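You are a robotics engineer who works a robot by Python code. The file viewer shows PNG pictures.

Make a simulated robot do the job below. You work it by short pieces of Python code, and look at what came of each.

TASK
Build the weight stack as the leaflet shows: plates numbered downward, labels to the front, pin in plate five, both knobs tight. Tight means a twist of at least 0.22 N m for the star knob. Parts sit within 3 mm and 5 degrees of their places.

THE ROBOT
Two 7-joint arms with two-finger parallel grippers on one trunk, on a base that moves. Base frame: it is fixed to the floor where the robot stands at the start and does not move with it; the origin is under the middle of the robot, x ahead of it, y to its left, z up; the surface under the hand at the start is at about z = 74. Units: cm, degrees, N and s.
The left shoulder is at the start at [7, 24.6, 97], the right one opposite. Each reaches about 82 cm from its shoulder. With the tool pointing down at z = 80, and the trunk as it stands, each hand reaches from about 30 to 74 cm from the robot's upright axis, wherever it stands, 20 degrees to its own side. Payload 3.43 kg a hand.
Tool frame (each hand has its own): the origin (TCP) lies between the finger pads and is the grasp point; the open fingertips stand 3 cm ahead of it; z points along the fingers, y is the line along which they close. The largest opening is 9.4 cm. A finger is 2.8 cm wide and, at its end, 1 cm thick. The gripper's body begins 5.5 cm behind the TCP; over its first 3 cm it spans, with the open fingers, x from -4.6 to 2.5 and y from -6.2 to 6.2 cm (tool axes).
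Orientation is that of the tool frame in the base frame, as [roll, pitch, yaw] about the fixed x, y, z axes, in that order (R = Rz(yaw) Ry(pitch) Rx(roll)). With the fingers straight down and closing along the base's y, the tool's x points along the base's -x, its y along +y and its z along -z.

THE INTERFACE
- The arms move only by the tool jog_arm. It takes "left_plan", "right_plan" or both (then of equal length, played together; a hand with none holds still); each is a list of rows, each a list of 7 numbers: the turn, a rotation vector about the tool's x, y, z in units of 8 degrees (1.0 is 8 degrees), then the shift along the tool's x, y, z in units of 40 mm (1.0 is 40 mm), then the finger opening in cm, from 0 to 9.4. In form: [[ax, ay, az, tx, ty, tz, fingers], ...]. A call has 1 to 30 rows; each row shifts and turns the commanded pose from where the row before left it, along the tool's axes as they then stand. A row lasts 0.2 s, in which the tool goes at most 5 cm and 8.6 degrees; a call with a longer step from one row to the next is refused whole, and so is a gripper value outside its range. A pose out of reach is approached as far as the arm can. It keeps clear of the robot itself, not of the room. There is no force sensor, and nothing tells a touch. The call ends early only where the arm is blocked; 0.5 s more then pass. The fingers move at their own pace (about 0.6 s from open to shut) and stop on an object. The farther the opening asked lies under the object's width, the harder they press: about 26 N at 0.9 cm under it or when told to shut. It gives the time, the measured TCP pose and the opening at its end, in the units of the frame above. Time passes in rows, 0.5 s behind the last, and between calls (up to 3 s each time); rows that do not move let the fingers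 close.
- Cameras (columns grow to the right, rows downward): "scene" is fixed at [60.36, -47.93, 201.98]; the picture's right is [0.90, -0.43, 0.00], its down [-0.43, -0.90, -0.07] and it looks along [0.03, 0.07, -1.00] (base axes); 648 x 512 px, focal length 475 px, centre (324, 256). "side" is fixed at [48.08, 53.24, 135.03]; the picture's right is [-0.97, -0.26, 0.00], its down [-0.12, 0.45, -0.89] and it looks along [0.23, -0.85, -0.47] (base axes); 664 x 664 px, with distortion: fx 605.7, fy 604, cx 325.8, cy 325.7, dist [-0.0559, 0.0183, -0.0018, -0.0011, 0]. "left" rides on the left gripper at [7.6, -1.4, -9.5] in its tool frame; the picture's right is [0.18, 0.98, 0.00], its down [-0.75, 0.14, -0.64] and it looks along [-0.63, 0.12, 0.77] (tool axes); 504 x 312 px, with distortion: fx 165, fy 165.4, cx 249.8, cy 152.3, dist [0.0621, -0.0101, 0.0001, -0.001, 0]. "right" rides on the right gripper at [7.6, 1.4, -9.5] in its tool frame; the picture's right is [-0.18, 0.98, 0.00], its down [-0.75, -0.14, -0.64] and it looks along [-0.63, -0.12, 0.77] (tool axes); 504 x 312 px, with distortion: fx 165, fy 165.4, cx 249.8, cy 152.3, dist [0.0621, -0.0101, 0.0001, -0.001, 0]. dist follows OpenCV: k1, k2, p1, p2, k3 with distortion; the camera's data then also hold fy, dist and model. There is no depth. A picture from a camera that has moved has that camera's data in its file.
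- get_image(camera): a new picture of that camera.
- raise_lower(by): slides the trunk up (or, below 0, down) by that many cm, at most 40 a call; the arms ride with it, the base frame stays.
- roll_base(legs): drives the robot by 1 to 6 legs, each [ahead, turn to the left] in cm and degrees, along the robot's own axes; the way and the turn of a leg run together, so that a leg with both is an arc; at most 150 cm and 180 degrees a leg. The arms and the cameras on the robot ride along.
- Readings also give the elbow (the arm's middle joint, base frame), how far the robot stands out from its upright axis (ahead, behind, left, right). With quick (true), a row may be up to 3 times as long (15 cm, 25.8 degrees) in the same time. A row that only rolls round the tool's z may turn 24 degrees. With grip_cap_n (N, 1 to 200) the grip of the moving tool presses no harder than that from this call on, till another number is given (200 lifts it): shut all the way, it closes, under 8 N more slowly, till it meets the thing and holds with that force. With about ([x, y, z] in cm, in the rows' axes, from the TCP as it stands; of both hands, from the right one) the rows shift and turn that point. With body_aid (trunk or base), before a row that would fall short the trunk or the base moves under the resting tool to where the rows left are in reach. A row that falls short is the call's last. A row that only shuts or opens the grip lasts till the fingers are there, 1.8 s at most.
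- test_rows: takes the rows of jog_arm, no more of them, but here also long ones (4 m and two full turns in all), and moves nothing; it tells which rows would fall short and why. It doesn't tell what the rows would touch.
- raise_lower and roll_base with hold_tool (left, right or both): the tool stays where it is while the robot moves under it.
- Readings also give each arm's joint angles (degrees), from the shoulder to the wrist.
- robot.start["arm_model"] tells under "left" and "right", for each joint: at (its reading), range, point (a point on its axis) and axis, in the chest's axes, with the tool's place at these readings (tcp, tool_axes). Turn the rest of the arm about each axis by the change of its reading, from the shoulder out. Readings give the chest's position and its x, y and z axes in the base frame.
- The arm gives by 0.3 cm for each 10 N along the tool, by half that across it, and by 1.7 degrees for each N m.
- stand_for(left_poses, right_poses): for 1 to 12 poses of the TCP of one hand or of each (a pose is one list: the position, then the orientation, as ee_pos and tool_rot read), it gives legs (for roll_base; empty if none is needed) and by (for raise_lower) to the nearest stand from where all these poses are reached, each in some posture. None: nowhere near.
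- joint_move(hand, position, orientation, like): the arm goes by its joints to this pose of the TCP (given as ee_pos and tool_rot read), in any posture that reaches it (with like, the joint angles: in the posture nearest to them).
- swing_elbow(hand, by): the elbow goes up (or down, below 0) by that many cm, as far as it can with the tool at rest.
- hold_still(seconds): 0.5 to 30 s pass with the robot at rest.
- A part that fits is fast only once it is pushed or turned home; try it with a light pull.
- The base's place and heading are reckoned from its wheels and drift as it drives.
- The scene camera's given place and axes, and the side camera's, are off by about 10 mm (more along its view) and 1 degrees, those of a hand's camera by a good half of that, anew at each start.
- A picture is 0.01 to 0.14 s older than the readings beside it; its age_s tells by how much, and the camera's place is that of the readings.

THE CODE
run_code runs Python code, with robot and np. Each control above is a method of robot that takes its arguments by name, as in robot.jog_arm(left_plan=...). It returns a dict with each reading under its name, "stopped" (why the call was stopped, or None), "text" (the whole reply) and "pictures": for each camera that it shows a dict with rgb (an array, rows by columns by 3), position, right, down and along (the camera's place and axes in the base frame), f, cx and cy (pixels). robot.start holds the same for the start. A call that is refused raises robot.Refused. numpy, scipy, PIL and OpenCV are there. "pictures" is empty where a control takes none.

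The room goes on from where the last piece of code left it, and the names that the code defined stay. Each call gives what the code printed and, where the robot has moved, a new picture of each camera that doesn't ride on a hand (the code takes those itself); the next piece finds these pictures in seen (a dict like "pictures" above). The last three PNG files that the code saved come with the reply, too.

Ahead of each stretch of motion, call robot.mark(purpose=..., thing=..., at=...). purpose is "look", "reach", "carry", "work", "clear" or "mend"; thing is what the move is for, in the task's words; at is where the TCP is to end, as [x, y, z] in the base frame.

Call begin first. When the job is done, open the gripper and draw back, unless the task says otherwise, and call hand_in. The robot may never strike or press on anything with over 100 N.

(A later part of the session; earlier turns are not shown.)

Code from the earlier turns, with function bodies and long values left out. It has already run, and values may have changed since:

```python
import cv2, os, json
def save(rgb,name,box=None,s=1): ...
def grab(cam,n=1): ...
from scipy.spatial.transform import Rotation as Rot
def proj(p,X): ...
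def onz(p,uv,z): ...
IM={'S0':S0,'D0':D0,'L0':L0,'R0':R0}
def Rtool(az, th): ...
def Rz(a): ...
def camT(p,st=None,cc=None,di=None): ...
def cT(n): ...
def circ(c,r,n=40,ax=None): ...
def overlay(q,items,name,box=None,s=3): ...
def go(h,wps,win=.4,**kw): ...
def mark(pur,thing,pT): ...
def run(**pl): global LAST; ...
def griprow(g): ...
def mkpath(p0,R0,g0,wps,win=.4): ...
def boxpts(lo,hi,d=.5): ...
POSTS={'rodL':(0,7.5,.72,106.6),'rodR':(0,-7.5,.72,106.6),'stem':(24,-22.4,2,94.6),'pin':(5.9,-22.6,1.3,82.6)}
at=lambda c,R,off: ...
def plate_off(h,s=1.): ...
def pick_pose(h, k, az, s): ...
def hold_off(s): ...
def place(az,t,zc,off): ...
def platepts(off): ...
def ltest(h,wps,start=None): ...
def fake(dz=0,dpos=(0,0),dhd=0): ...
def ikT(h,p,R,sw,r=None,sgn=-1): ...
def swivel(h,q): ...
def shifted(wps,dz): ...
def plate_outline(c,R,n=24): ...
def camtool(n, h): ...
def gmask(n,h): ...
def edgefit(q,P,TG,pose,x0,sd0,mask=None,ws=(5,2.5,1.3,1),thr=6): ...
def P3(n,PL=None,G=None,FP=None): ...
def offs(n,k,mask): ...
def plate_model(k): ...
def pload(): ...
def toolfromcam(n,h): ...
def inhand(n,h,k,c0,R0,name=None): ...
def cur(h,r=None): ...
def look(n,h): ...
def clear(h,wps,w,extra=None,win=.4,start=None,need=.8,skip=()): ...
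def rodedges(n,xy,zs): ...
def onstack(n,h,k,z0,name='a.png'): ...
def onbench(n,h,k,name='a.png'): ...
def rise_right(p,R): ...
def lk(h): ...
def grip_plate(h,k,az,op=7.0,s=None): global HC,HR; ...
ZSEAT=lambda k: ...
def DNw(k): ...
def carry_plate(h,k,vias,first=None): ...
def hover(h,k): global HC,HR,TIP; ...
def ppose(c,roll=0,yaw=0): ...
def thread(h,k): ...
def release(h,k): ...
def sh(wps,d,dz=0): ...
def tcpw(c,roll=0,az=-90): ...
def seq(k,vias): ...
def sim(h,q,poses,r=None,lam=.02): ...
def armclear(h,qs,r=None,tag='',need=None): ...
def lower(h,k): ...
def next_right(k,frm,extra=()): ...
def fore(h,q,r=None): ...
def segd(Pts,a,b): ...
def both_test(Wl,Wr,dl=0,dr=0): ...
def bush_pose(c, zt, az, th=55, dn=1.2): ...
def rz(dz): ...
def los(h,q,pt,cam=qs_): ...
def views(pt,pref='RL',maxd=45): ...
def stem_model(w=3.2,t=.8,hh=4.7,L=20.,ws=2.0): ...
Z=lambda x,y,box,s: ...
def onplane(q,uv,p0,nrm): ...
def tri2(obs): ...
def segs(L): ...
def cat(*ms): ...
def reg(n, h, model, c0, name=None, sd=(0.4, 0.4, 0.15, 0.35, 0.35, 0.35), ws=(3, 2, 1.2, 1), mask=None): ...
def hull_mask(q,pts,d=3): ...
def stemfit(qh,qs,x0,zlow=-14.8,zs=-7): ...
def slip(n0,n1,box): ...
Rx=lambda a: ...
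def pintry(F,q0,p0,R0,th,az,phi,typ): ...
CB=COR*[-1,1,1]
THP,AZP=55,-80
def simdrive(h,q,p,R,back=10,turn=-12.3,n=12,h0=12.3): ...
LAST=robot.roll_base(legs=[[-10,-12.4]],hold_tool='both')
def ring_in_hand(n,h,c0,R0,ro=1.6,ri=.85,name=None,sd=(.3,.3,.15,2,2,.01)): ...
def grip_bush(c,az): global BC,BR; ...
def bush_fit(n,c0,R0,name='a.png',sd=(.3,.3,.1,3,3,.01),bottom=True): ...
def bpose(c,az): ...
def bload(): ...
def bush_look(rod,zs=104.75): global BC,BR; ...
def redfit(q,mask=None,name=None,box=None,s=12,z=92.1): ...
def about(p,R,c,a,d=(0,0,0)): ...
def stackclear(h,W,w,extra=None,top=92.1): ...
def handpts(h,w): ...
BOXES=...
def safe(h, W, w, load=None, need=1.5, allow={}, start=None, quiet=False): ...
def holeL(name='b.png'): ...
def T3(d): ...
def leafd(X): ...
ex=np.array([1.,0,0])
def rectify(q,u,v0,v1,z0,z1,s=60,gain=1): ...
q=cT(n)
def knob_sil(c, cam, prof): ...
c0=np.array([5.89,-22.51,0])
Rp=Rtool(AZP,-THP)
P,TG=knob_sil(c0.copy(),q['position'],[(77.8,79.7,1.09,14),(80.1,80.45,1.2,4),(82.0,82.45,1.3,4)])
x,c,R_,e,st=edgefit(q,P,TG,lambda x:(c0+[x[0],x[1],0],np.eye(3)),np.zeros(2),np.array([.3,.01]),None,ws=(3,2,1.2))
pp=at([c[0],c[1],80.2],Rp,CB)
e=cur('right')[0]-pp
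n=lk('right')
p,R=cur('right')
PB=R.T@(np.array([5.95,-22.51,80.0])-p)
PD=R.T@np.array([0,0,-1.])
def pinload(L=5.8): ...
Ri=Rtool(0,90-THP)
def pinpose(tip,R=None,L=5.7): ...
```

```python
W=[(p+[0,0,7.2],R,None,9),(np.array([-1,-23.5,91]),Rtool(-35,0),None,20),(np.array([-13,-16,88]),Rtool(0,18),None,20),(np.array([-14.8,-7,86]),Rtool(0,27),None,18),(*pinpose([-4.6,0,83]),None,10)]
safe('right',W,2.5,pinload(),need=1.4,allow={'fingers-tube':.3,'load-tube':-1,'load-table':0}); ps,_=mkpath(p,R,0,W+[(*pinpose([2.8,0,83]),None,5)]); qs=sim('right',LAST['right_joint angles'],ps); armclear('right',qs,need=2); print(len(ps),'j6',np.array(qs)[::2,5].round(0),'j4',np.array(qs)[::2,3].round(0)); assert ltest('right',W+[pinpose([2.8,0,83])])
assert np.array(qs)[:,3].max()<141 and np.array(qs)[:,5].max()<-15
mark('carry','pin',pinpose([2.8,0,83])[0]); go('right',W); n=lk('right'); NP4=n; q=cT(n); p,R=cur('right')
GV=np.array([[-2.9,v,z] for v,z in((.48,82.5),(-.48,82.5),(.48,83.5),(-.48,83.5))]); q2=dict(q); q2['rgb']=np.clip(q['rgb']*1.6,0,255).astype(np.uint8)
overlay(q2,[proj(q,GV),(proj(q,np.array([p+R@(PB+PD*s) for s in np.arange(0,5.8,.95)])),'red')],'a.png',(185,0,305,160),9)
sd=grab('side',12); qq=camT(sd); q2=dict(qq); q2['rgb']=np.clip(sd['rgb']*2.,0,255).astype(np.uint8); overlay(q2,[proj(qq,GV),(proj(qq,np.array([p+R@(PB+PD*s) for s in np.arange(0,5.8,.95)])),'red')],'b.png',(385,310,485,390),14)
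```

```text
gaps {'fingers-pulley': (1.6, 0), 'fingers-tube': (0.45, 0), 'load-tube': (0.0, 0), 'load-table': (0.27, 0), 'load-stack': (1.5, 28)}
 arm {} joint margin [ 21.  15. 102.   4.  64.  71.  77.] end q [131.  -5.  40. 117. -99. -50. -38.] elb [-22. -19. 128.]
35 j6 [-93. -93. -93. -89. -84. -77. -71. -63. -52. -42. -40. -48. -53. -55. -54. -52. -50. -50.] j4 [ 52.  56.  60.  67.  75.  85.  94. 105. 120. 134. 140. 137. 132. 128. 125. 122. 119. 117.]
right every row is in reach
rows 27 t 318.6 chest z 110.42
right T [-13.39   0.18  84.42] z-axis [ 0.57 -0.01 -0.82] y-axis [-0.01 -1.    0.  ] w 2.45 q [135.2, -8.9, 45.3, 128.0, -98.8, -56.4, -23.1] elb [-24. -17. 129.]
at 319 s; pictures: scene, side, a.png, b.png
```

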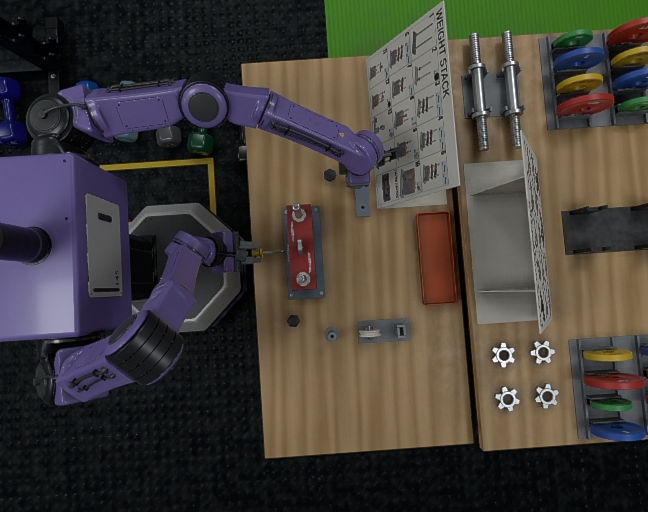

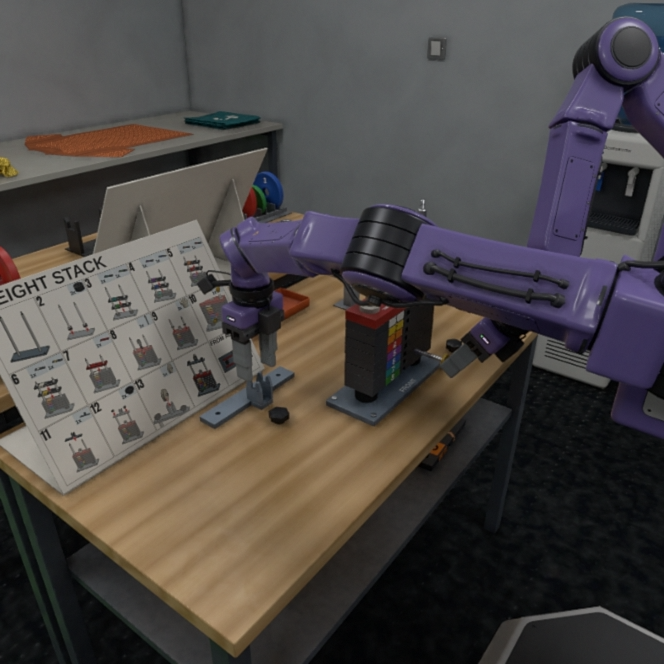

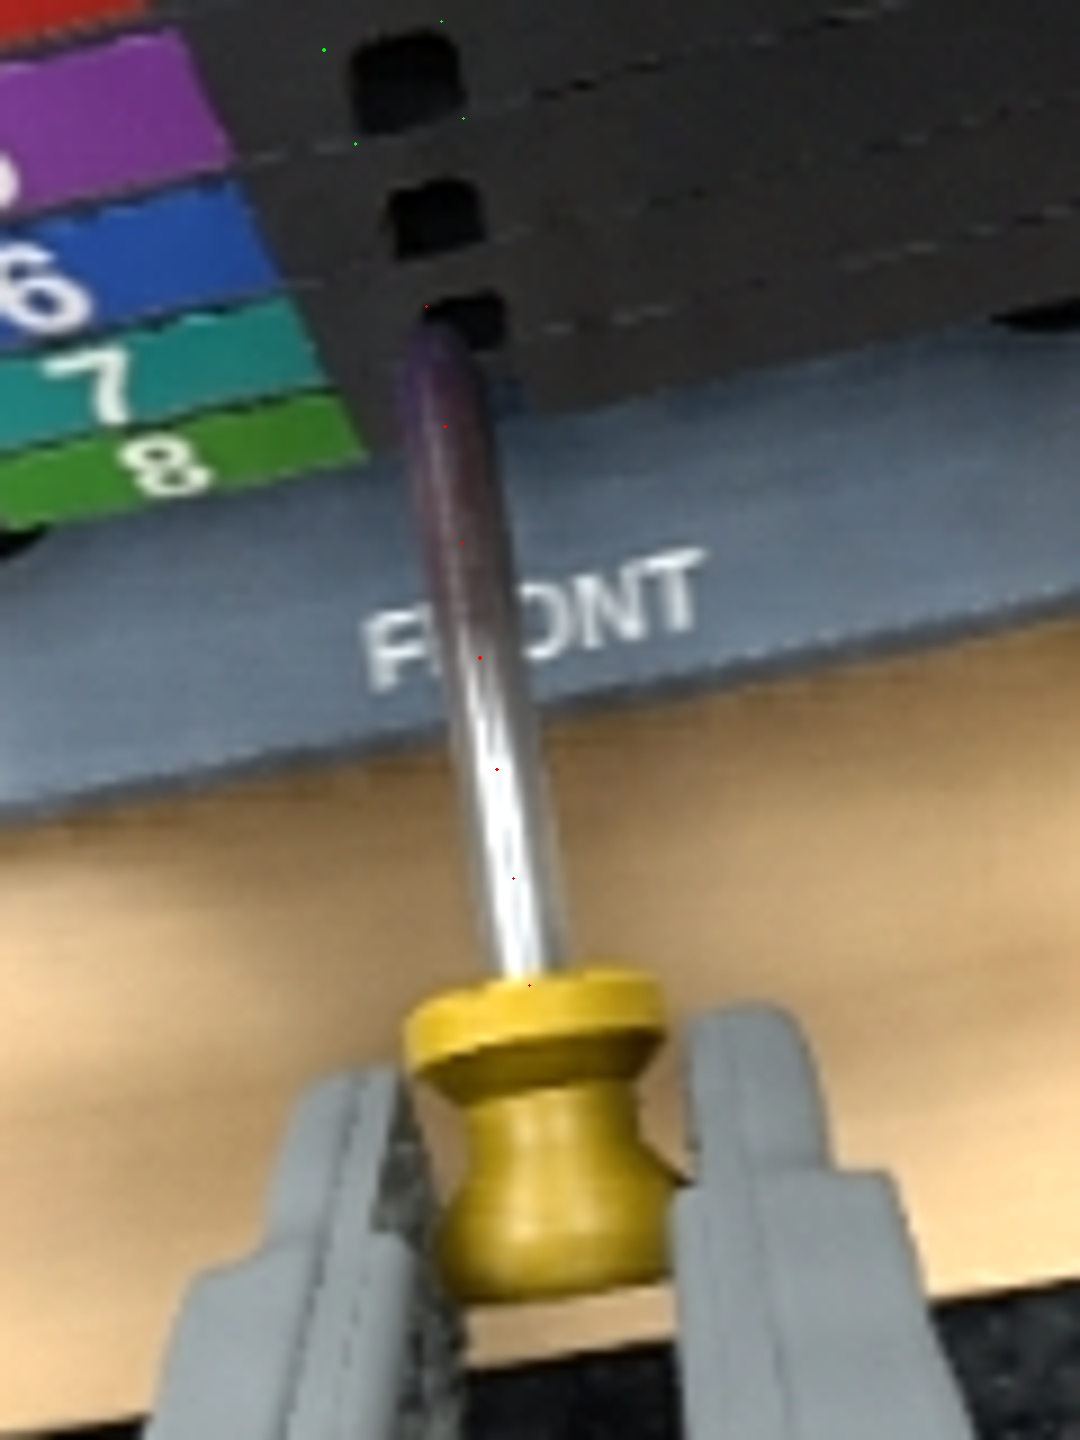

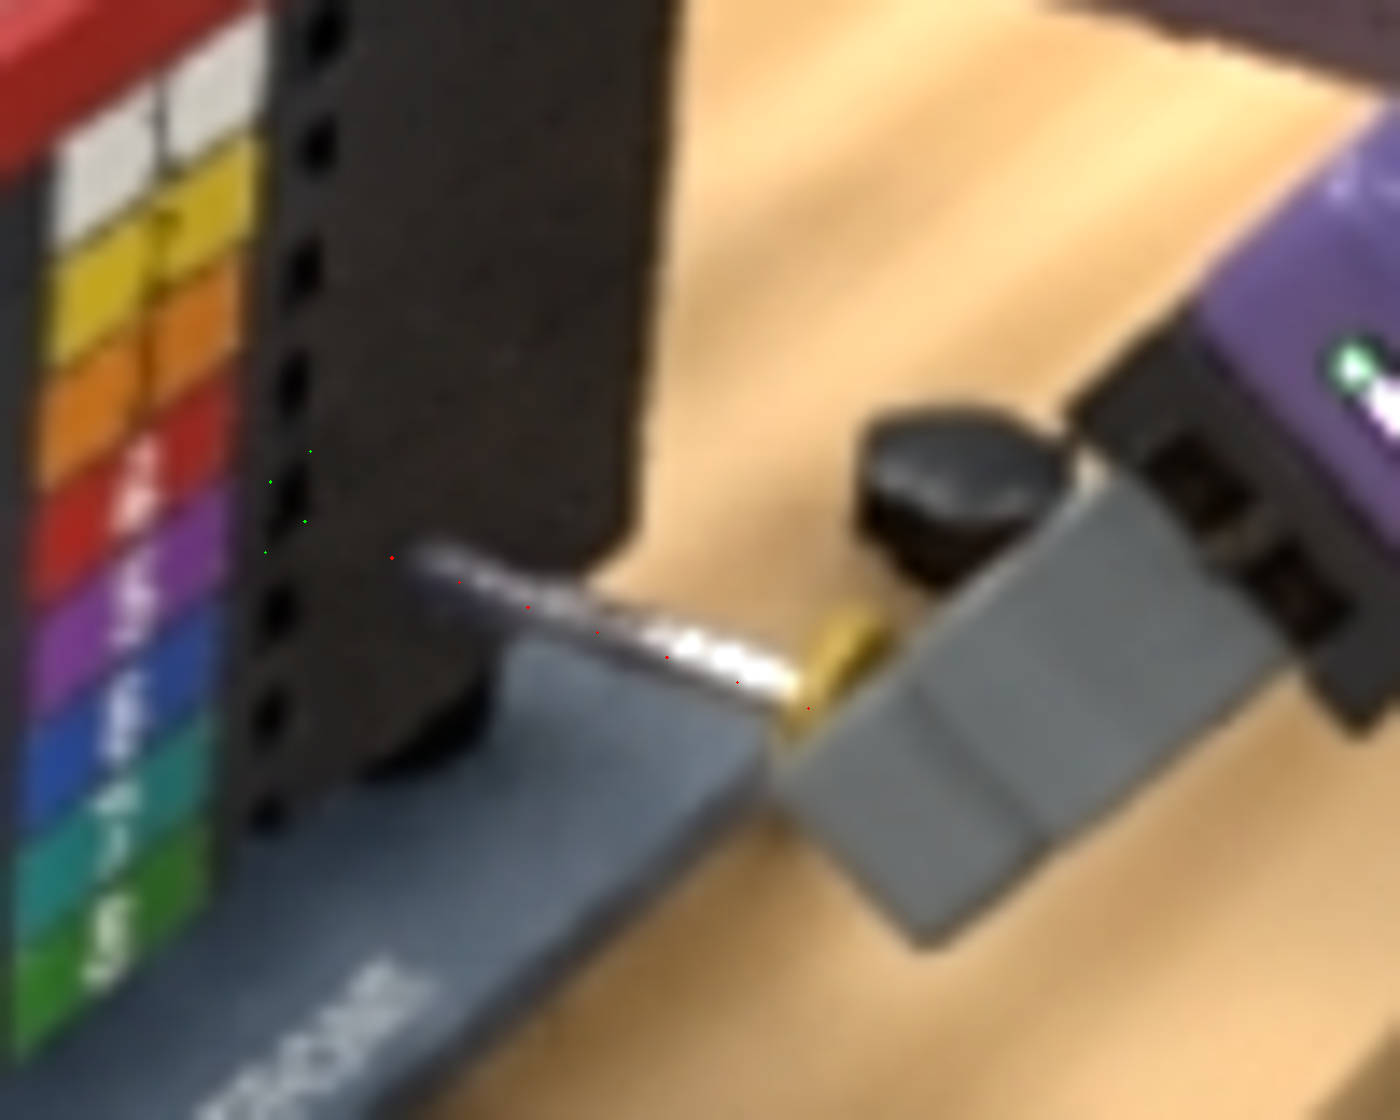

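```python
q=cT(NP4); pc_,Rc_=toolfromcam(NP4,'right'); print('model base',pc_+Rc_@PB,'tip',pc_+Rc_@(PB+PD*5.6),'dir',Rc_@PD)
g=[onplane(q,Z(*xy,(185,0),9),[-2.95,0,0],ex) for xy in((348,52),(456,28),(468,108),(362,138))]; print('groove corners',np.round(g,2),np.mean(g,0))
print('groove 6',np.mean([onplane(q,Z(*xy,(185,0),9),[-2.88,0,0],ex) for xy in((387,200),(478,178),(487,240),(398,262))],0))
def shaft(q,b,d,s0,s1,r=.38,n=24):
    w=np.cross(d,b-q['position']); w/=np.linalg.norm(w); return segs([(d*s0+k*r*w,d*s1+k*r*w,n) for k in(1,-1)])
b=pc_+Rc_@PB; d=Rc_@PD
P,TG=shaft(q,b,d,.5,4.7); x,c,R_,e,st=edgefit(q,P,TG,lambda x:(b+[0,x[0],0],Rz(x[1])),np.zeros(2),np.array([.3,3]),None,ws=(2.5,1.5,1),thr=3); print('hand: dv, yaw',x,st,'tip',c+R_@d*5.6)
P2,TG2=shaft(qq,c,R_@d,.6,4.7); x2,c2,R2,e2,st2=edgefit(qq,P2,TG2,lambda x:(c+[0,0,x[0]],Rot.from_euler('y',x[1],degrees=True).as_matrix()),np.zeros(2),np.array([.3,3]),None,ws=(2,1.5,1),thr=2); print('side: dz, pitch',x2,st2,'tip',c2+R2@R_@d*5.6)
q2=dict(qq); q2['rgb']=np.clip(sd['rgb']*2.,0,255).astype(np.uint8); overlay(q2,[e2,(proj(qq,P2+c),'red')],'b.png',(400,335,455,375),24)
```

```text
model base [-10.11   0.05  82.7 ] tip [-4.51  0.04 82.75] dir [ 1.   -0.    0.01]
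groove corners [[-2.95  0.3  83.5 ]
 [-2.95 -0.58 83.48]
 [-2.95 -0.54 82.67]
 [-2.95  0.4  82.62]] [-2.95 -0.11 83.07]
groove 6 [-2.88 -0.02 81.35]
hand: dv, yaw [-0.13  1.67] (44, 0.27) tip [-4.51  0.07 82.75]
side: dz, pitch [-0.02 -0.6 ] (36, 0.13) tip [-4.51  0.07 82.78]
at 319 s; pictures: b.png
```

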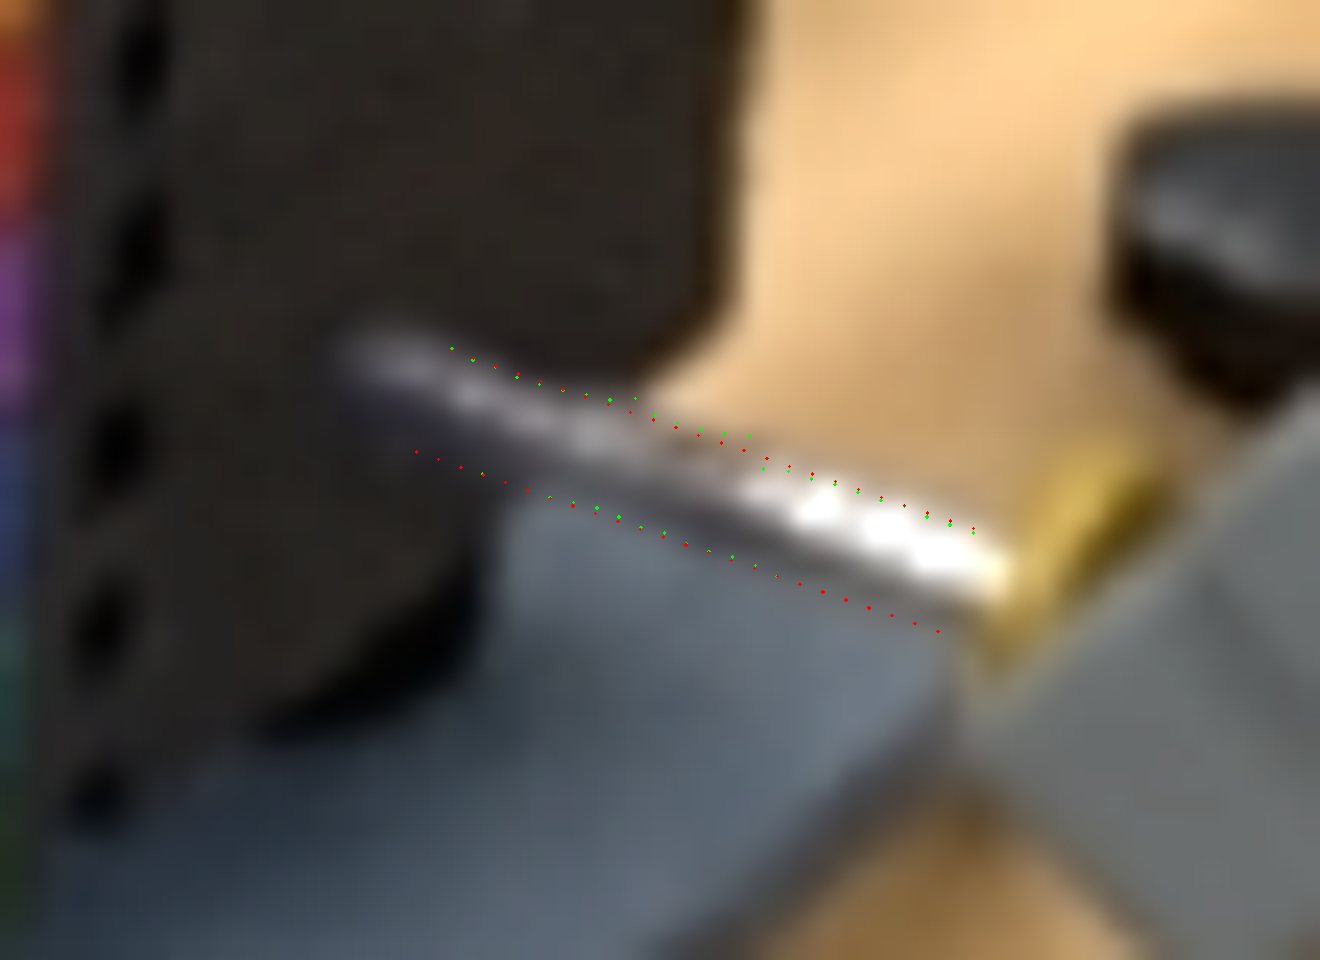

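```python
p,R=cur('right'); P0=p+[0,-.14,.22]; mark('work','pin',P0+[7.2,0,0])
go('right',[(P0+[.5,0,0],R,None,1.5),(P0+[2.4,0,0],R,None,3)],win=.2); n=lk('right'); e=cur('right')[0]-(P0+[2.4,0,0]); s=slip(NP4,n,(232,104,260,135)); print('err',e,s); assert e[0]>-.3 and abs(s[1])<1
p=cur('right')[0]; go('right',[(p+[2.7,0,0],R,None,3)],win=.2); n=lk('right'); e=cur('right')[0]-(P0+[5.1,0,0]); s=slip(NP4,n,(232,104,260,135)); print('err',e,s)
q=cT(n); q2=dict(q); q2['rgb']=np.clip(q['rgb']*1.6,0,255).astype(np.uint8); overlay(q2,[proj(q,GV)],'a.png',(185,30,305,160),9)
```

```text
rows 7 t 320.6 chest z 110.42
right T [-11.04   0.05  84.58] z-axis [ 0.57 -0.01 -0.82] y-axis [-0. -1.  0.] w 2.45 q [134.6, -7.6, 43.3, 124.9, -99.0, -53.9, -28.0] elb [-23. -18. 129.]
err [-0.07  0.05 -0.05] (np.int64(0), np.int64(0), 0.86)
rows 6 t 322.3 chest z 110.5
right T [-8.45 -0.05 84.73] z-axis [ 0.58 -0.   -0.82] y-axis [-0. -1.  0.] w 2.45 q [132.6, -6.1, 41.4, 120.9, -99.2, -52.1, -33.2] elb [-23. -18. 128.]
err [-0.25 -0.06  0.11] (np.int64(-1), np.int64(0), 0.39)
at 322 s; pictures: scene, side, a.png
```

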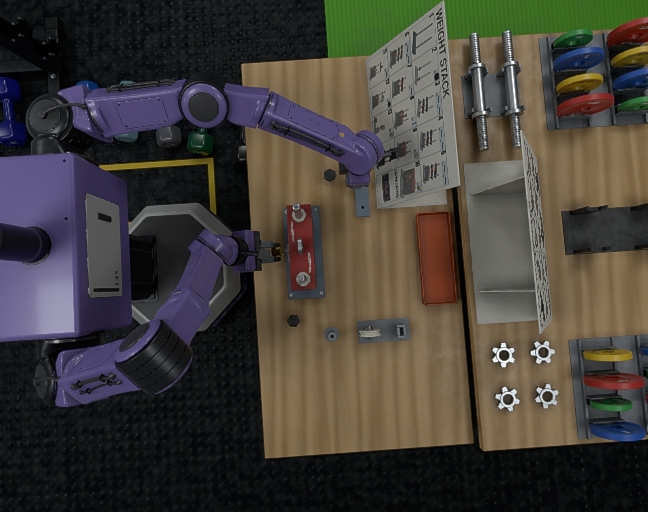

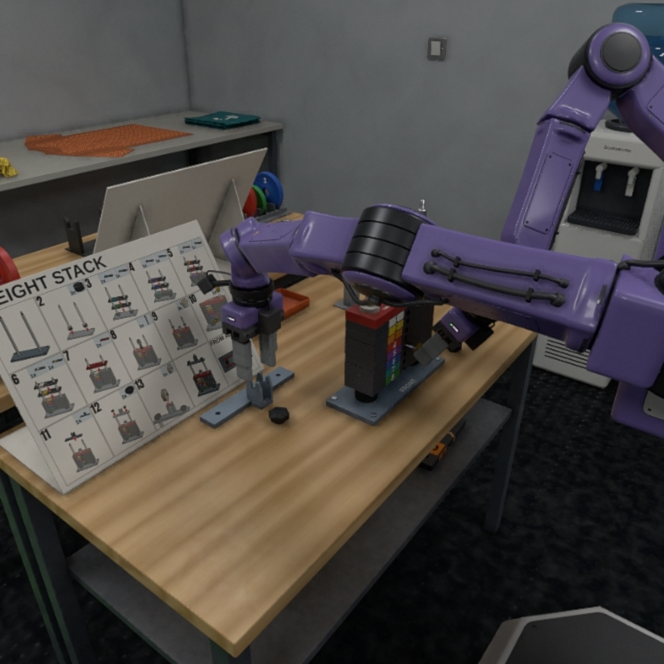

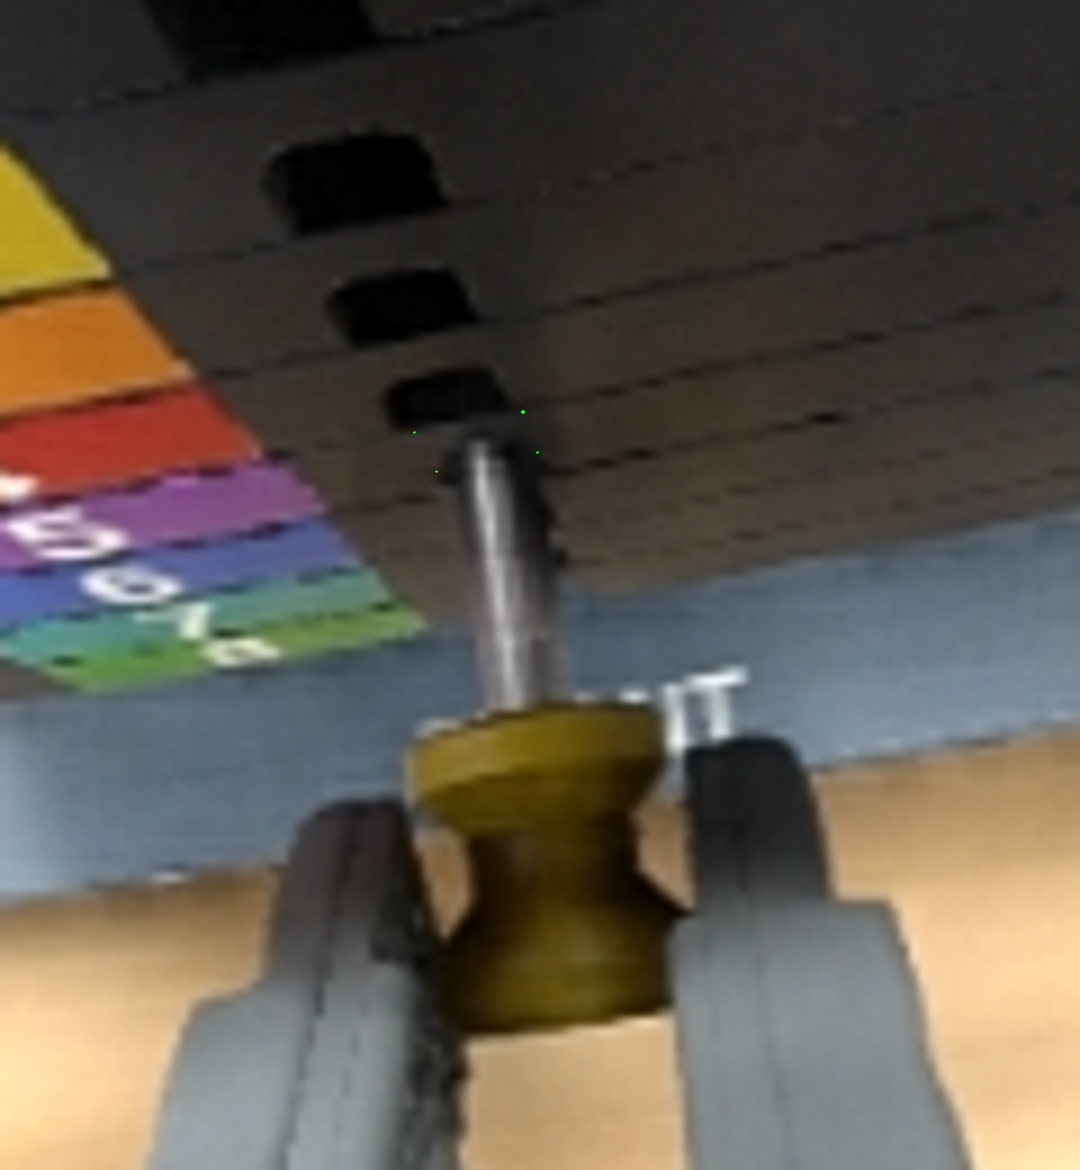

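```python
p,R=cur('right'); zb=(p+R@PB)[2]; f1=onz(q,Z(590,470,(185,30),9),zb-.45)[0]; k1=onz(q,Z(545,703,(185,30),9),zb+1.2)[0]; print('face',f1,'knob',k1,'model',p+R@PB); gap=f1[0]-k1[0]; print(gap)
d=float(np.clip(gap,1.9,2.4))+.2; t=p+[d,0,0]; safe('right',[(t,R,None,2)],2.5,need=1.2,allow={'fingers-stack':-1})
go('right',[(p+[d-.6,0,0],R,None,3),(t,R,None,1.5)],win=.2); n=lk('right'); print('err',cur('right')[0]-t)
q=cT(n); q2=dict(q); q2['rgb']=np.clip(q['rgb']*1.8,0,255).astype(np.uint8); overlay(q2,[proj(q,GV)],'a.png',(185,60,305,160),10)
sd=grab('side',12); save(np.clip(sd['rgb']*2.,0,255),'b.png',(375,310,455,390),14)
```

```text
face [-3.16 -0.94 82.59] knob [-5.45 -0.37 84.24] model [-5.28 -0.11 83.04]
2.2905777050220664
gaps {'fingers-stack': (0.15, 10)}
rows 7 t 324.1 chest z 110.49
right T [-6.15 -0.12 84.54] z-axis [ 0.57 -0.01 -0.82] y-axis [-0. -1.  0.] w 2.45 q [131.4, -5.6, 39.8, 116.9, -98.7, -49.7, -37.9] elb [-22. -18. 128.]
err [-0.09  0.06 -0.13]
at 324 s; pictures: scene, side, a.png, b.png
```

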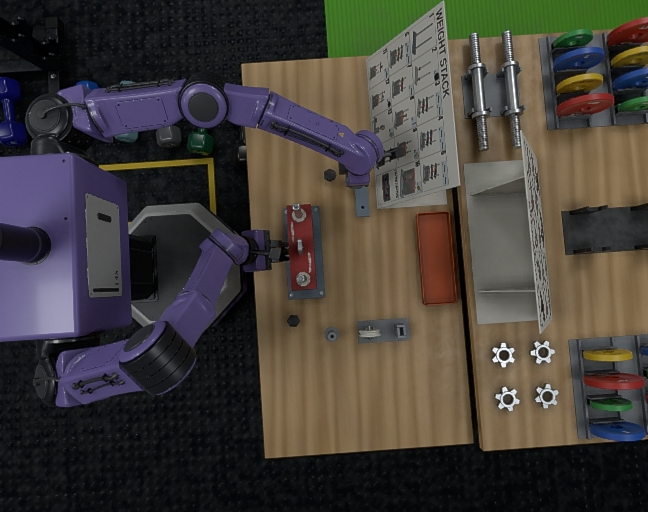

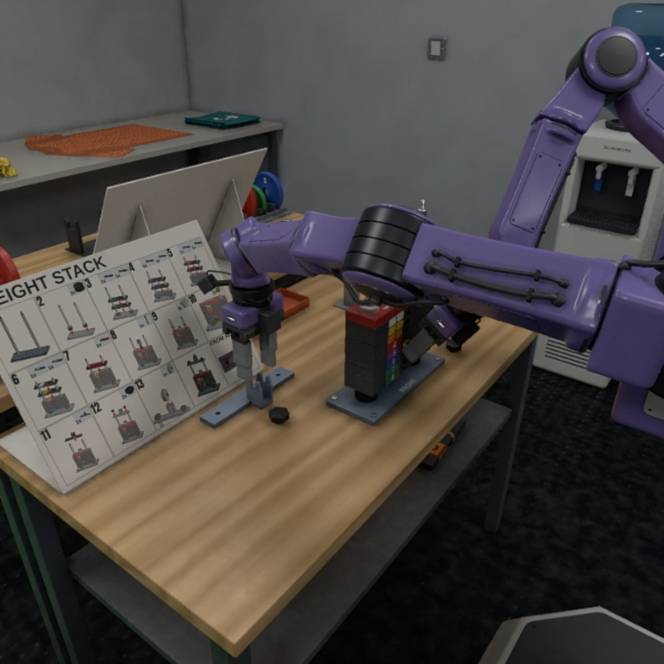

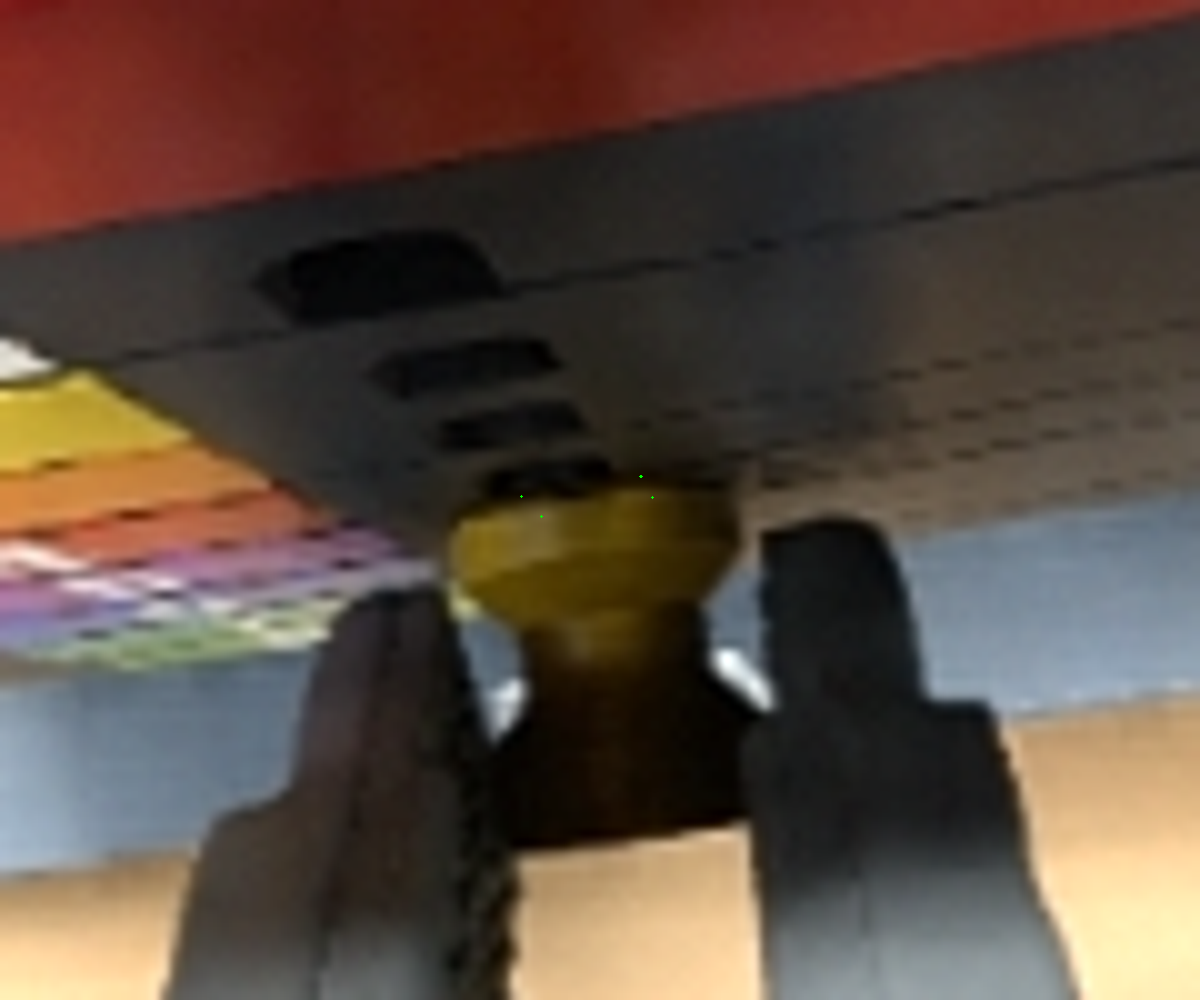

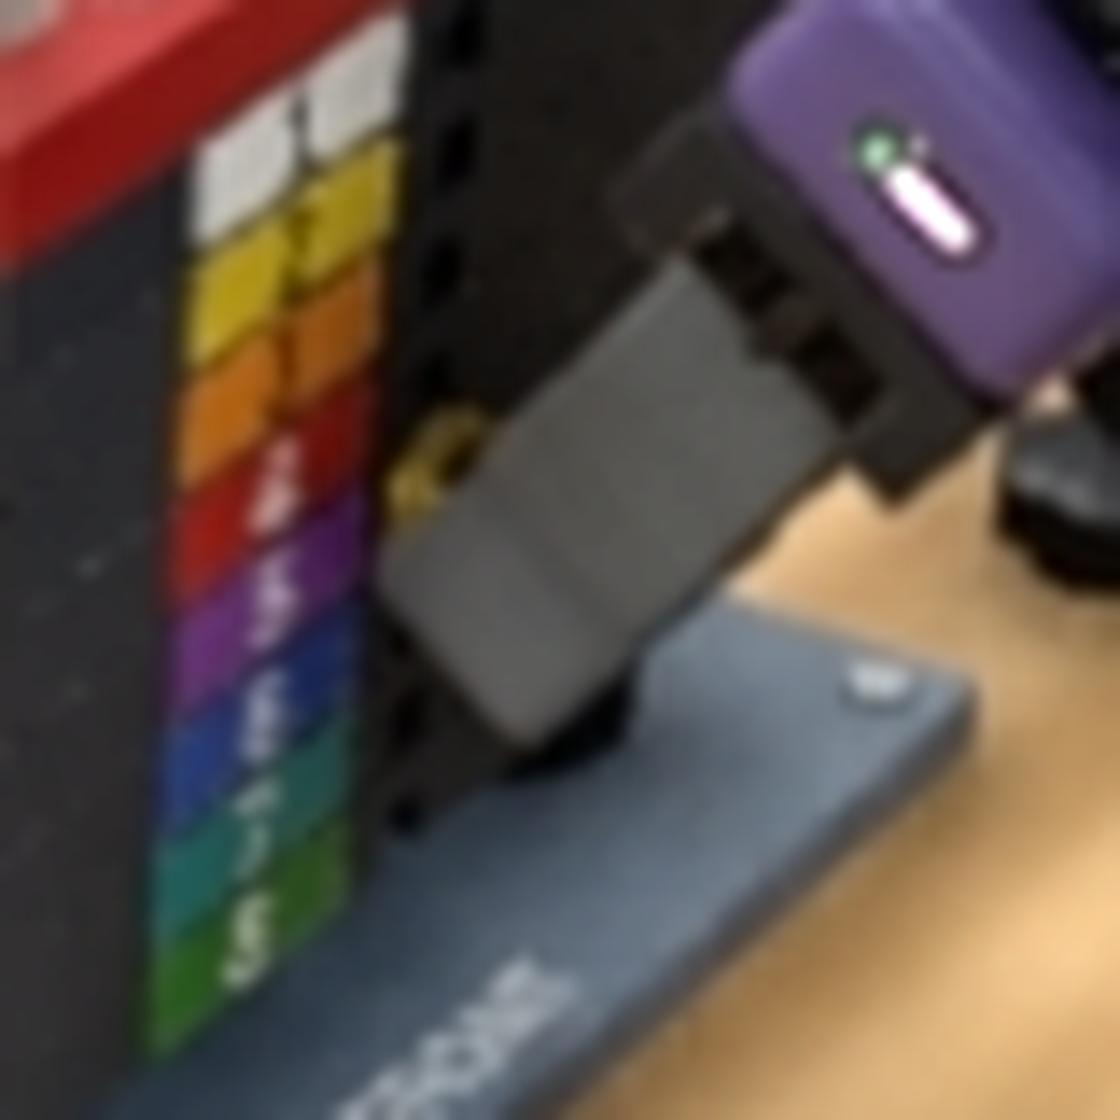

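```python
NP5=n; p,R=cur('right'); go('right',[(p+[.25,0,0],R,None,1.5)],win=.2); n=lk('right'); print('moved',cur('right')[0]-p,'face shift px',slip(NP5,n,(205,78,245,102)),'knob',slip(NP5,n,(234,112,258,142)))
a=cv2.cvtColor(IM[NP5]['rgb'],cv2.COLOR_RGB2GRAY).astype(np.float32); b=cv2.cvtColor(IM[n]['rgb'],cv2.COLOR_RGB2GRAY).astype(np.float32); print(cv2.phaseCorrelate(a[88:128,150:215],b[88:128,150:215]))
mark('clear','pin',p+[-4,0,4]); run(right=griprow(4.4)); n=lk('right'); q=cT(n); q2=dict(q); q2['rgb']=np.clip(q['rgb']*1.8,0,255).astype(np.uint8); overlay(q2,[proj(q,GV)],'a.png',(185,60,305,160),10)
```

```text
rows 2 t 324.7 chest z 110.33
right T [-6.15 -0.12 84.56] z-axis [ 0.57 -0.01 -0.82] y-axis [-0. -1.  0.] w 2.45 q [131.3, -5.6, 39.8, 116.7, -98.4, -49.5, -38.4] elb [-22. -18. 128.]
moved [-0.03 -0.06 -0.02] face shift px (np.int64(0), np.int64(0), 0.94) knob (np.int64(0), np.int64(0), 1.0)
((0.08792410905669357, 0.34983837398513273), 0.9760004917780558)
rows 1 t 325.4 chest z 110.33
right T [-5.67 -0.07 84.75] z-axis [ 0.58 -0.   -0.81] y-axis [ 0.   -1.    0.01] w 4.43 q [131.2, -5.6, 39.6, 116.4, -98.9, -49.6, -38.3] elb [-22. -18. 128.]
at 325 s; pictures: scene, side, a.png
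```

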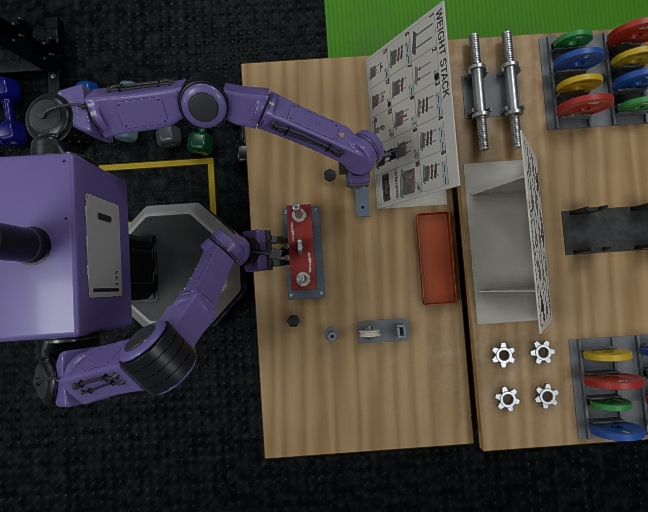

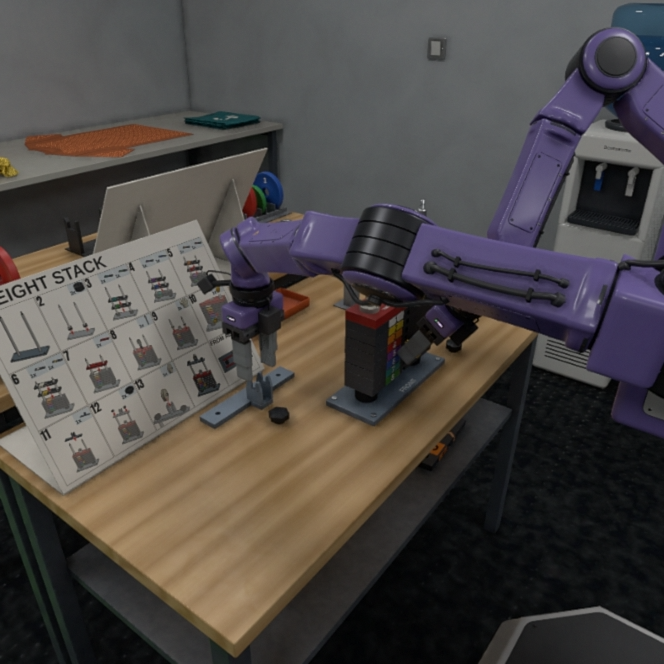

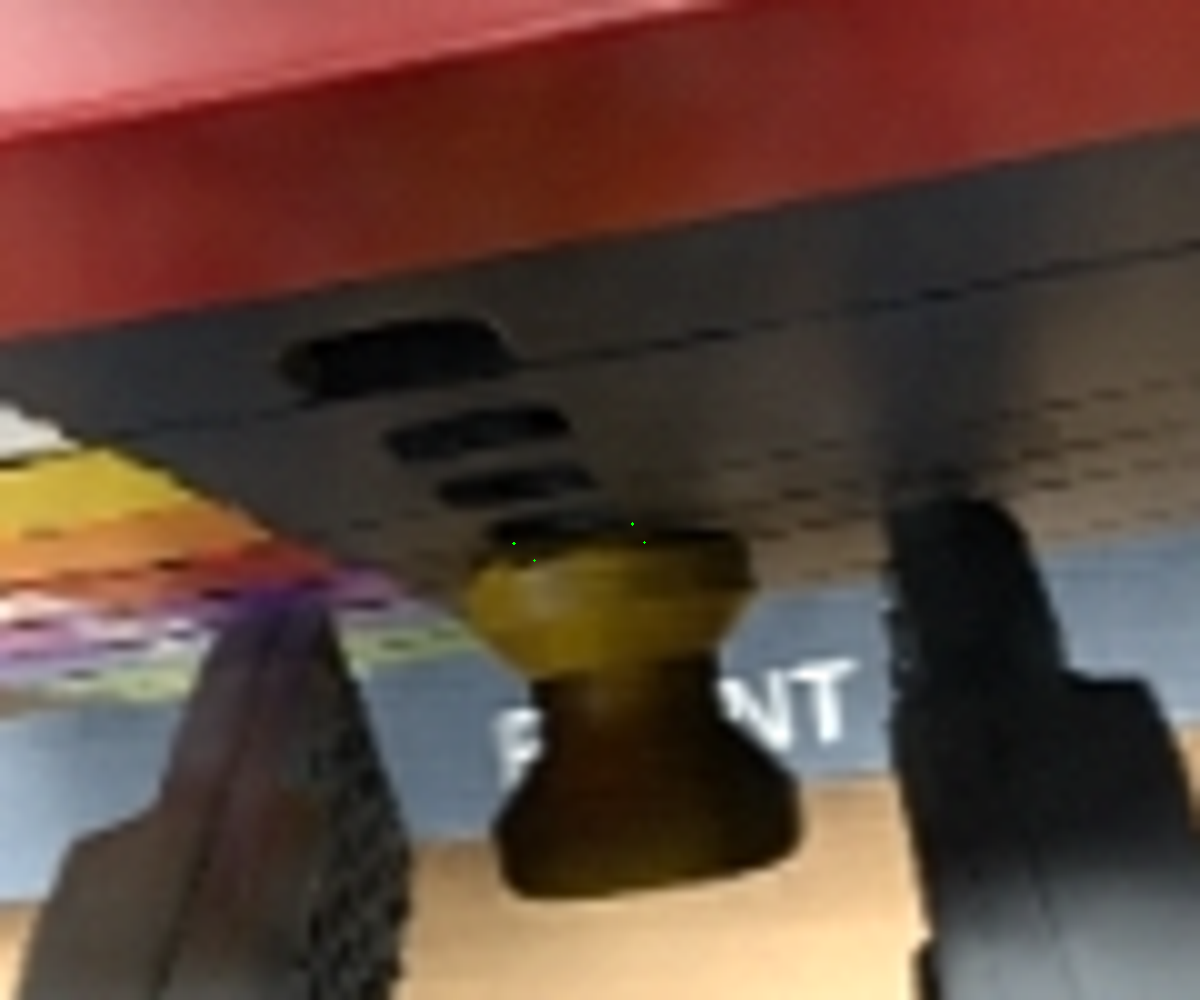

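```python
BOXES['pin']=([-5.7,-1.4,81.7],[-2.9,1.2,84.3]); p,R=cur('right'); pk=np.array([-3.95,-18.2,77.55])
W=[(p+[-2,0,1],R,None,8),(np.array([-10.5,-.3,89]),Rtool(0,32),None,14),(np.array([-11.5,-14,88]),Rtool(0,14),None,20),(pk+[-1.5,-.5,7],Rtool(0,2),5,18),(pk+[0,0,3.5],Rtool(0,0),None,10)]
safe('right',W,4.4,need=1.8,allow={'fingers-stack':-1,'fingers-pin':.6,'camera-stack':1.5}); safe('right',W[2:],5,start=W[1][:2],need=2.2,allow={'fingers-knobR':1.5})
ps,_=mkpath(p,R,0,W); armclear('right',sim('right',LAST['right_joint angles'],ps),need=2); assert ltest('right',W)
mark('reach','star knob',pk); go('right',W); n=lk('right'); NK0=n; save(cT(n)['rgb'],'a.png',None,3)
sd=grab('side',12); save(np.clip(sd['rgb']*1.6,0,255),'b.png',(375,310,455,390),12)
```

```text
gaps {'fingers-stack': (0.0, 0), 'fingers-pin': (0.56, 3), 'body-stack': (2.53, 11), 'fingers-knobR': (2.38, 12)}
Traceback (most recent call last):
  File "code154", line 3, in <module>
    safe('right',W,4.4,need=1.8,allow={'fingers-stack':-1,'fingers-pin':.6,'camera-stack':1.5}); safe('right',W[2:],5,start=W[1][:2],need=2.2,allow={'fingers-knobR':1.5})
    ~~~~^^^^^^^^^^^^^^^^^^^^^^^^^^^^^^^^^^^^^^^^^^^^^^^^^^^^^^^^^^^^^^^^^^^^^^^^^^^^^^^^^^^^^^^
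RuntimeError: too close: {'fingers-pin': (0.56, 3)}
at 325 s; pictures: none, as the robot has not moved
```

```python
W=[(p+[-2,0,1],R,None,8),(np.array([-11,0,90.3]),Rtool(0,33),None,13),(np.array([-11.5,-14,89]),Rtool(0,14),None,20),(pk+[-1.5,-.5,7],Rtool(0,2),5,18),(pk+[0,0,3.5],Rtool(0,0),None,10)]
safe('right',W,4.4,need=1.8,allow={'fingers-stack':-1,'fingers-pin':.7,'camera-stack':1.5}); safe('right',W[2:],5,start=W[1][:2],need=2.2,allow={'fingers-knobR':1.5})
ps,_=mkpath(p,R,0,W); armclear('right',sim('right',LAST['right_joint angles'],ps),need=2); assert ltest('right',W)
mark('reach','star knob',pk); go('right',W); n=lk('right'); NK0=n; save(cT(n)['rgb'],'a.png',None,3)
sd=grab('side',12); save(np.clip(sd['rgb']*1.6,0,255),'b.png',(375,310,455,390),12)
```

```text
gaps {'fingers-stack': (0.0, 0), 'fingers-pin': (0.88, 2), 'body-stack': (2.56, 12), 'fingers-knobR': (2.38, 13)}
gaps {'body-stack': (2.53, 8), 'fingers-knobR': (2.45, 9)}
 arm {} joint margin [ 27.  18. 102.  11.  66. 107.  59.] end q [ 121.   31.   33.  105.  -53.  -56. -113.] elb [-22. -37. 121.]
right every row is in reach
rows 14 t 328.7 chest z 110.42
right T [ -3.97 -18.21  81.11] z-axis [ 0.  0. -1.] y-axis [-0. -1. -0.] w 5.05 q [120.6, 31.3, 33.7, 105.2, -53.7, -56.4, -112.6] elb [-22. -37. 121.]
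at 329 s; pictures: scene, side, a.png, b.png
```

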